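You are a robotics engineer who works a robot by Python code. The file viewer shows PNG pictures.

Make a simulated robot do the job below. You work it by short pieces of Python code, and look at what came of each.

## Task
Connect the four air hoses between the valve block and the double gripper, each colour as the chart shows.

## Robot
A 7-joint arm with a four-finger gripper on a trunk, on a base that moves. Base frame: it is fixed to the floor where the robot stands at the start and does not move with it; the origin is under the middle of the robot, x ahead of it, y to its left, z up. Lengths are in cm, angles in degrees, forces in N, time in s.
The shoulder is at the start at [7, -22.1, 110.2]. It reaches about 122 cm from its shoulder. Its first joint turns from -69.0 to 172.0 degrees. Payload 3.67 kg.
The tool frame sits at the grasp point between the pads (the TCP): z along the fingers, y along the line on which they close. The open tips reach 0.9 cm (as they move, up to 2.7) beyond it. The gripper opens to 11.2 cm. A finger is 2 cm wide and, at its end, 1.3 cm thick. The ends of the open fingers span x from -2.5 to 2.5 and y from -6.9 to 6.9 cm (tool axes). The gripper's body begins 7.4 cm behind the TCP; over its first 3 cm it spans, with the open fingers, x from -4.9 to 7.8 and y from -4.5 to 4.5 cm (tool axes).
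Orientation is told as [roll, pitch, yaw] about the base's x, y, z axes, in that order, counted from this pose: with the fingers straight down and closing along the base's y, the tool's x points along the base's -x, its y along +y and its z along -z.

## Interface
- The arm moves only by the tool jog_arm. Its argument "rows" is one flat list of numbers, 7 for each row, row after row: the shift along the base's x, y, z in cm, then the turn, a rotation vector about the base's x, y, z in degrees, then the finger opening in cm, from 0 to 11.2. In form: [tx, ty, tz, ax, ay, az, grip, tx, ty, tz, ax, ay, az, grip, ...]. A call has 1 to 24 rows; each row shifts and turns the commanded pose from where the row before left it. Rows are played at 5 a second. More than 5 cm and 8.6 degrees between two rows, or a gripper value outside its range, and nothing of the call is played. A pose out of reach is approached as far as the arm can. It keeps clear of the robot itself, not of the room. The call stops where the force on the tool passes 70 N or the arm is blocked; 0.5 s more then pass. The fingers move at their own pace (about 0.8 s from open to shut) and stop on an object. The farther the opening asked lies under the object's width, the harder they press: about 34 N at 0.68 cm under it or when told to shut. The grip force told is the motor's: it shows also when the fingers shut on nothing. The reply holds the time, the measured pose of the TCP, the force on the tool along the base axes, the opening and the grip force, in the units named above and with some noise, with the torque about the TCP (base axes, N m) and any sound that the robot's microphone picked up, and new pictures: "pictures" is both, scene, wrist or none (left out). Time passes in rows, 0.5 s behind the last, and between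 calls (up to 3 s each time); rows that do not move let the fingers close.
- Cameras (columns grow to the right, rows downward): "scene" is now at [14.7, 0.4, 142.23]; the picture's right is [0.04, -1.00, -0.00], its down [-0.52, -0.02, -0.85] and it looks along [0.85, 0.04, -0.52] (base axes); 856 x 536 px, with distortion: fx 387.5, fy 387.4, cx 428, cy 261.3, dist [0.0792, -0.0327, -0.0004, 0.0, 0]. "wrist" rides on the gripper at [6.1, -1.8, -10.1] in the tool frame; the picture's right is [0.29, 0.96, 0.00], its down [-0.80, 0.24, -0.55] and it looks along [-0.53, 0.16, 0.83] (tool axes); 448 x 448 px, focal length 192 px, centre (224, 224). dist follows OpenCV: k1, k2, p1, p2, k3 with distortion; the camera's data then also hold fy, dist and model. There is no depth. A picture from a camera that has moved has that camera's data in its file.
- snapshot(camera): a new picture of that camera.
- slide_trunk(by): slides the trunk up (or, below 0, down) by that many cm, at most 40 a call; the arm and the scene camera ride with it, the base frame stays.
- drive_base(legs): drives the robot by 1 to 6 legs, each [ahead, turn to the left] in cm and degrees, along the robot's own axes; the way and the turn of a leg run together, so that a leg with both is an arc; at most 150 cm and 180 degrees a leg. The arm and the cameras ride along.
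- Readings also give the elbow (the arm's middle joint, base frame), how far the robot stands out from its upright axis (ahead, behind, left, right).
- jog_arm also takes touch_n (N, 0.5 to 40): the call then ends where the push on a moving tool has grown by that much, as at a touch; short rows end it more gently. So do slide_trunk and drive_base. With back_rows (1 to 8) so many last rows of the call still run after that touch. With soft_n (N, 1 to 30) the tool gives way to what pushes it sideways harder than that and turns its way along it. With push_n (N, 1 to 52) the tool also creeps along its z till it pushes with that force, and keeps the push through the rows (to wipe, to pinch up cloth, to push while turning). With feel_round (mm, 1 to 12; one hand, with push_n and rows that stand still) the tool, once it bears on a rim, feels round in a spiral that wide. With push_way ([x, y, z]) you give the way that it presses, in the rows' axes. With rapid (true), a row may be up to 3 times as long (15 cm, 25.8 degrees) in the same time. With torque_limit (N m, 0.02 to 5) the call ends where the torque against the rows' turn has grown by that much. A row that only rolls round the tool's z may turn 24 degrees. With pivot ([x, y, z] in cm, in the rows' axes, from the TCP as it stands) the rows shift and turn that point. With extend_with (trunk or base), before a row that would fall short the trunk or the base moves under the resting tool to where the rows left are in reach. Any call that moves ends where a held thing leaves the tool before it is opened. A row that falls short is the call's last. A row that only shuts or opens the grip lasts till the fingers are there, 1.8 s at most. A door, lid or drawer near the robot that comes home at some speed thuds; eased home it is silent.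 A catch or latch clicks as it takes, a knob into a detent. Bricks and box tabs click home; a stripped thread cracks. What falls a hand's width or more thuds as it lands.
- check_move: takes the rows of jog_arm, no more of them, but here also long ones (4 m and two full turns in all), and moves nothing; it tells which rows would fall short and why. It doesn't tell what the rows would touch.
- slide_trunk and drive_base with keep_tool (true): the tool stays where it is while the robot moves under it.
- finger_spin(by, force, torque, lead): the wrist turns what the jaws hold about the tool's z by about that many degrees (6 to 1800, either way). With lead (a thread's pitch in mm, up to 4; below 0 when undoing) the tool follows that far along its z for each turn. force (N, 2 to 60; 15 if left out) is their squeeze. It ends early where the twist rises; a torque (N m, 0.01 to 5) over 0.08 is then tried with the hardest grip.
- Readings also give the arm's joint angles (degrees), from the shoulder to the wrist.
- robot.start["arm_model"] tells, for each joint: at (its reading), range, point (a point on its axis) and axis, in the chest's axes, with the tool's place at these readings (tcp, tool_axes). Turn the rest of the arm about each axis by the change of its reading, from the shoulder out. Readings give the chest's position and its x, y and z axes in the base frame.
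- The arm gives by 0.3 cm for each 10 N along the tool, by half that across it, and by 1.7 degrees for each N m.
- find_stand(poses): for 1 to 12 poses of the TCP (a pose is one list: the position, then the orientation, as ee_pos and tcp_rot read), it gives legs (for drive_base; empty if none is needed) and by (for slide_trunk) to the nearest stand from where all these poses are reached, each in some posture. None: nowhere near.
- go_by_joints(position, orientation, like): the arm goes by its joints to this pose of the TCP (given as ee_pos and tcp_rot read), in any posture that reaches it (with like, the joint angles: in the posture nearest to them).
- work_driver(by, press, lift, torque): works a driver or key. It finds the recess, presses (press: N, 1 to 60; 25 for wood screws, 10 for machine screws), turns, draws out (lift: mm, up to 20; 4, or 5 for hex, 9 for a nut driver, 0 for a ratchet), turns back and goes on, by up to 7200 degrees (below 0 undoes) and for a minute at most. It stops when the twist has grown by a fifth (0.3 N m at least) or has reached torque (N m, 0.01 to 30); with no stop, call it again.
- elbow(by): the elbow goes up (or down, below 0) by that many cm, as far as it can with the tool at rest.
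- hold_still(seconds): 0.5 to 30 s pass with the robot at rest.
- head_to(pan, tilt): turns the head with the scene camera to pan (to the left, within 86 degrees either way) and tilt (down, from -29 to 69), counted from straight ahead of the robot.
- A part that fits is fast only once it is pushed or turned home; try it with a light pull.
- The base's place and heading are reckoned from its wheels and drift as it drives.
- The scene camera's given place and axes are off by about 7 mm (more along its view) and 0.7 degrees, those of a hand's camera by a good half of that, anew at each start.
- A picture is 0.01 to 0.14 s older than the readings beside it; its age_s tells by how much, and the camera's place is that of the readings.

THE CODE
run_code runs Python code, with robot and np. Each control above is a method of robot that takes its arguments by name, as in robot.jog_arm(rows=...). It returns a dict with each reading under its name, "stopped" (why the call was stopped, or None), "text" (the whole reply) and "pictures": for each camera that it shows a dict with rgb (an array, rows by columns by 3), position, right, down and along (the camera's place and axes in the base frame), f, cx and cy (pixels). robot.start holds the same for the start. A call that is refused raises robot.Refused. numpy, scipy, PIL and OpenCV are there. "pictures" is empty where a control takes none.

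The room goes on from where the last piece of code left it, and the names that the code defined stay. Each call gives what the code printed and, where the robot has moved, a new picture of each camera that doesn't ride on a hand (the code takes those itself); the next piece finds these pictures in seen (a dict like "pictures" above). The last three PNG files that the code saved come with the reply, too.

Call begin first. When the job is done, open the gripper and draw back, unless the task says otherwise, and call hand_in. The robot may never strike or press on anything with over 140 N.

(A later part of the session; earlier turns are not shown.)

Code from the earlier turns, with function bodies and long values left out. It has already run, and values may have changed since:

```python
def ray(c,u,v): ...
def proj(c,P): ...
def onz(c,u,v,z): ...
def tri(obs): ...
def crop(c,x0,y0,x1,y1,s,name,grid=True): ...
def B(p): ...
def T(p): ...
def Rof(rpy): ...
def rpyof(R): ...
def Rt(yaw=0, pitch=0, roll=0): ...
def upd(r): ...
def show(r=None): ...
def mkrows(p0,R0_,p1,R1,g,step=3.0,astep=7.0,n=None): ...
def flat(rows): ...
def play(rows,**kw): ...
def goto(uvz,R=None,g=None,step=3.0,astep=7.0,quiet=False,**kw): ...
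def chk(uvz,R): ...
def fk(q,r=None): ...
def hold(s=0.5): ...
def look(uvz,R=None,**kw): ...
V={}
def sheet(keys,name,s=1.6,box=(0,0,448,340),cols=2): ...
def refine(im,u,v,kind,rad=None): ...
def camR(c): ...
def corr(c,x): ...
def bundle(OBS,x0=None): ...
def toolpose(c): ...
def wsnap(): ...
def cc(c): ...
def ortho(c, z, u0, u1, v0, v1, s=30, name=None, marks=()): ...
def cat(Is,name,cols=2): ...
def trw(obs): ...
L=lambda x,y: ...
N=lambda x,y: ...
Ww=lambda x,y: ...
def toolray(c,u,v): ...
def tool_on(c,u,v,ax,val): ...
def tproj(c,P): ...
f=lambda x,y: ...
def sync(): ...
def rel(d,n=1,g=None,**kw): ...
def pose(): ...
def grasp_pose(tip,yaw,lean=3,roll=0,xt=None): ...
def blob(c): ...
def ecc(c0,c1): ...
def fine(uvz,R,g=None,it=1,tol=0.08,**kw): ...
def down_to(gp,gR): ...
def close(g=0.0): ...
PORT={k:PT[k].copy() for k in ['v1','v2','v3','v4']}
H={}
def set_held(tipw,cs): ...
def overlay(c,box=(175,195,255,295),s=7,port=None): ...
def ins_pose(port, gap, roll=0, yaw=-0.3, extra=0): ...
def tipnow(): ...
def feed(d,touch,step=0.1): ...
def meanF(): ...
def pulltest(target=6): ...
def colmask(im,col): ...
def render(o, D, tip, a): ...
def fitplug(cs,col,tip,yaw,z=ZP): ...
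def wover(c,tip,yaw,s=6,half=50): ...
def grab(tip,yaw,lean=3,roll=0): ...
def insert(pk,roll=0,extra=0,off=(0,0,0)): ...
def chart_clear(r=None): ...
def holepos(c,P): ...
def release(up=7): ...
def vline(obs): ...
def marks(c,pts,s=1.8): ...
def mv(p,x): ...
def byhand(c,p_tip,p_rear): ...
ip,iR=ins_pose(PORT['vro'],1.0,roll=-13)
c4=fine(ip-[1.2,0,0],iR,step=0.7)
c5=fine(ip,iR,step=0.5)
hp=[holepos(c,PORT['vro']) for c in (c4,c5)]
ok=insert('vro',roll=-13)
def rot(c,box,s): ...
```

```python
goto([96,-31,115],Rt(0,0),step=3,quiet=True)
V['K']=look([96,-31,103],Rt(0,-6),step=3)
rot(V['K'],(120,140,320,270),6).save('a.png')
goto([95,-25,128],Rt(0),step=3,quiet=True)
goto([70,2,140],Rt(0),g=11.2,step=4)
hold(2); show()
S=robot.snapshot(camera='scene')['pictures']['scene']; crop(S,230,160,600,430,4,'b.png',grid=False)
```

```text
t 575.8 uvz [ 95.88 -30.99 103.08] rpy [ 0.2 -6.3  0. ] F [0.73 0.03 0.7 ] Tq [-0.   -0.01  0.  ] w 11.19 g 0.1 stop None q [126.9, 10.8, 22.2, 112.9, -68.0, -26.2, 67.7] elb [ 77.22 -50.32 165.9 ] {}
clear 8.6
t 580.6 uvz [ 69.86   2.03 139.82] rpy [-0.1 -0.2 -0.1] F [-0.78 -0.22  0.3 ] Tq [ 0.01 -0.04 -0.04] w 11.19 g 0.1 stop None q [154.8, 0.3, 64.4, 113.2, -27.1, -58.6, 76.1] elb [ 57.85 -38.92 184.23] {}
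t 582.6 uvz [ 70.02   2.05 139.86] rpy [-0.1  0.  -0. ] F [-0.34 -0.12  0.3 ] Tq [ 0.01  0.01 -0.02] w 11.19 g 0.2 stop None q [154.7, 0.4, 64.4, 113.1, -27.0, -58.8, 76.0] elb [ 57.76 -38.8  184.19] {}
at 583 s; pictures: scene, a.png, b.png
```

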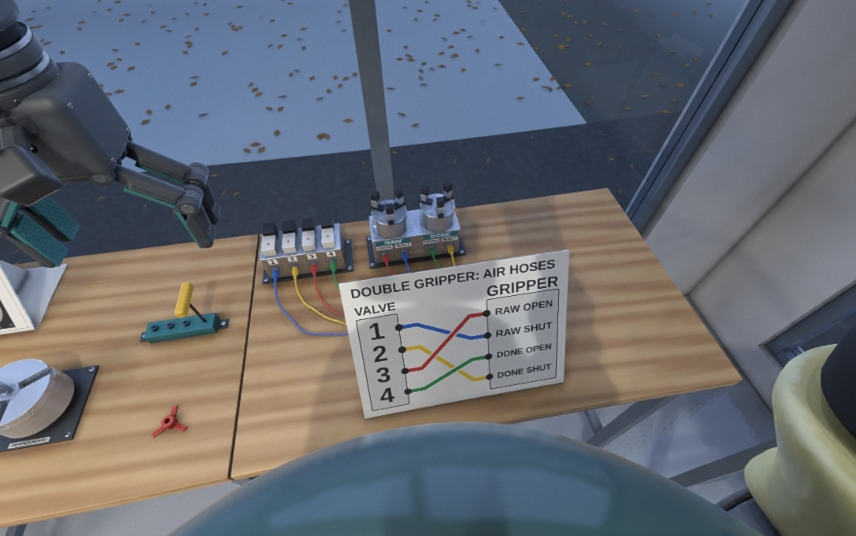

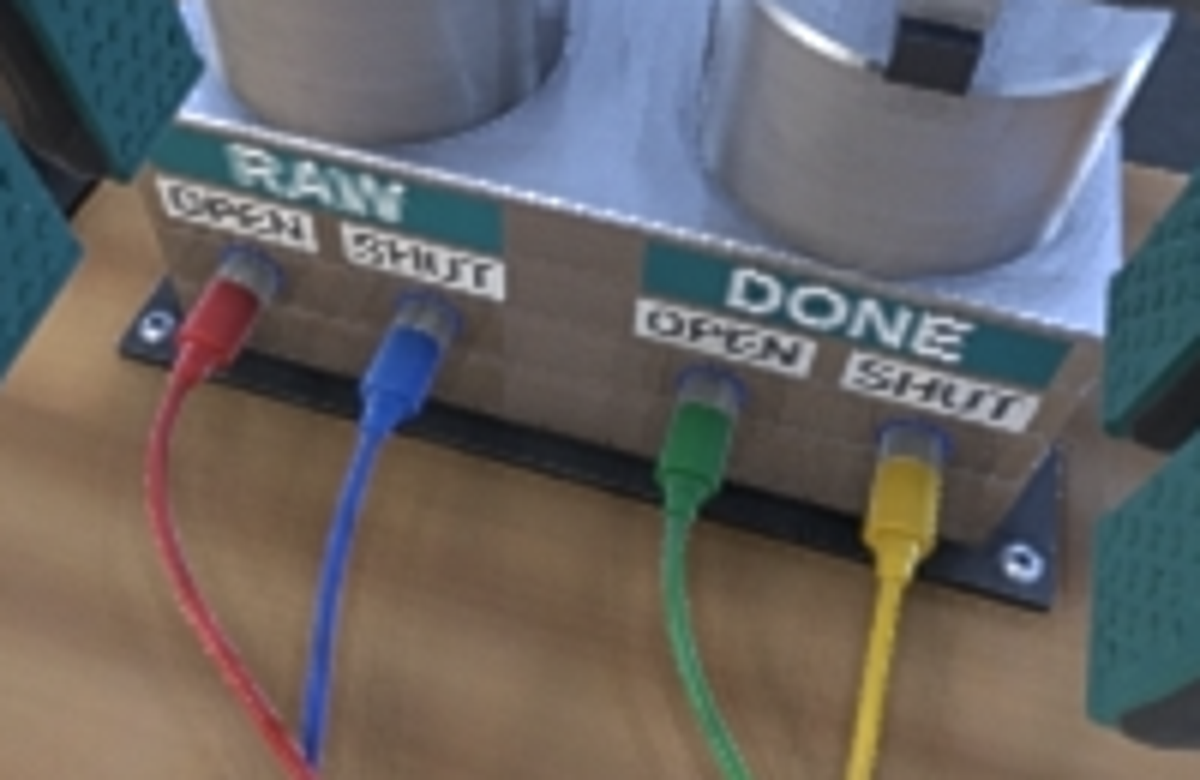

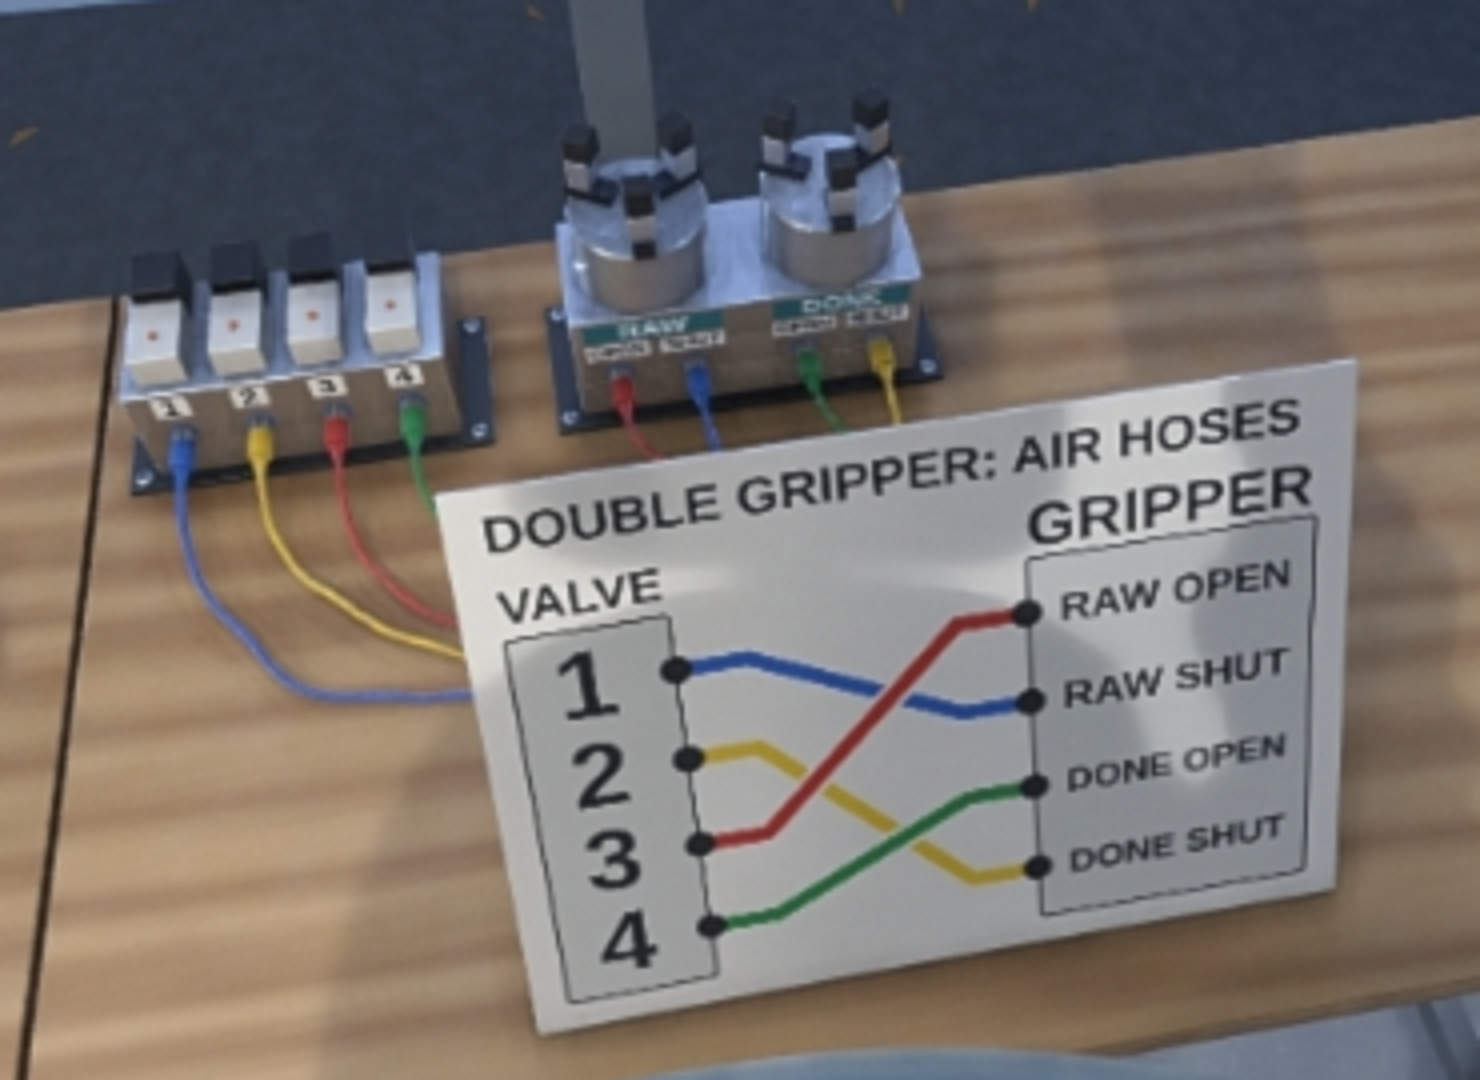

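Request:
hand_in()

```text
Handed in.
```

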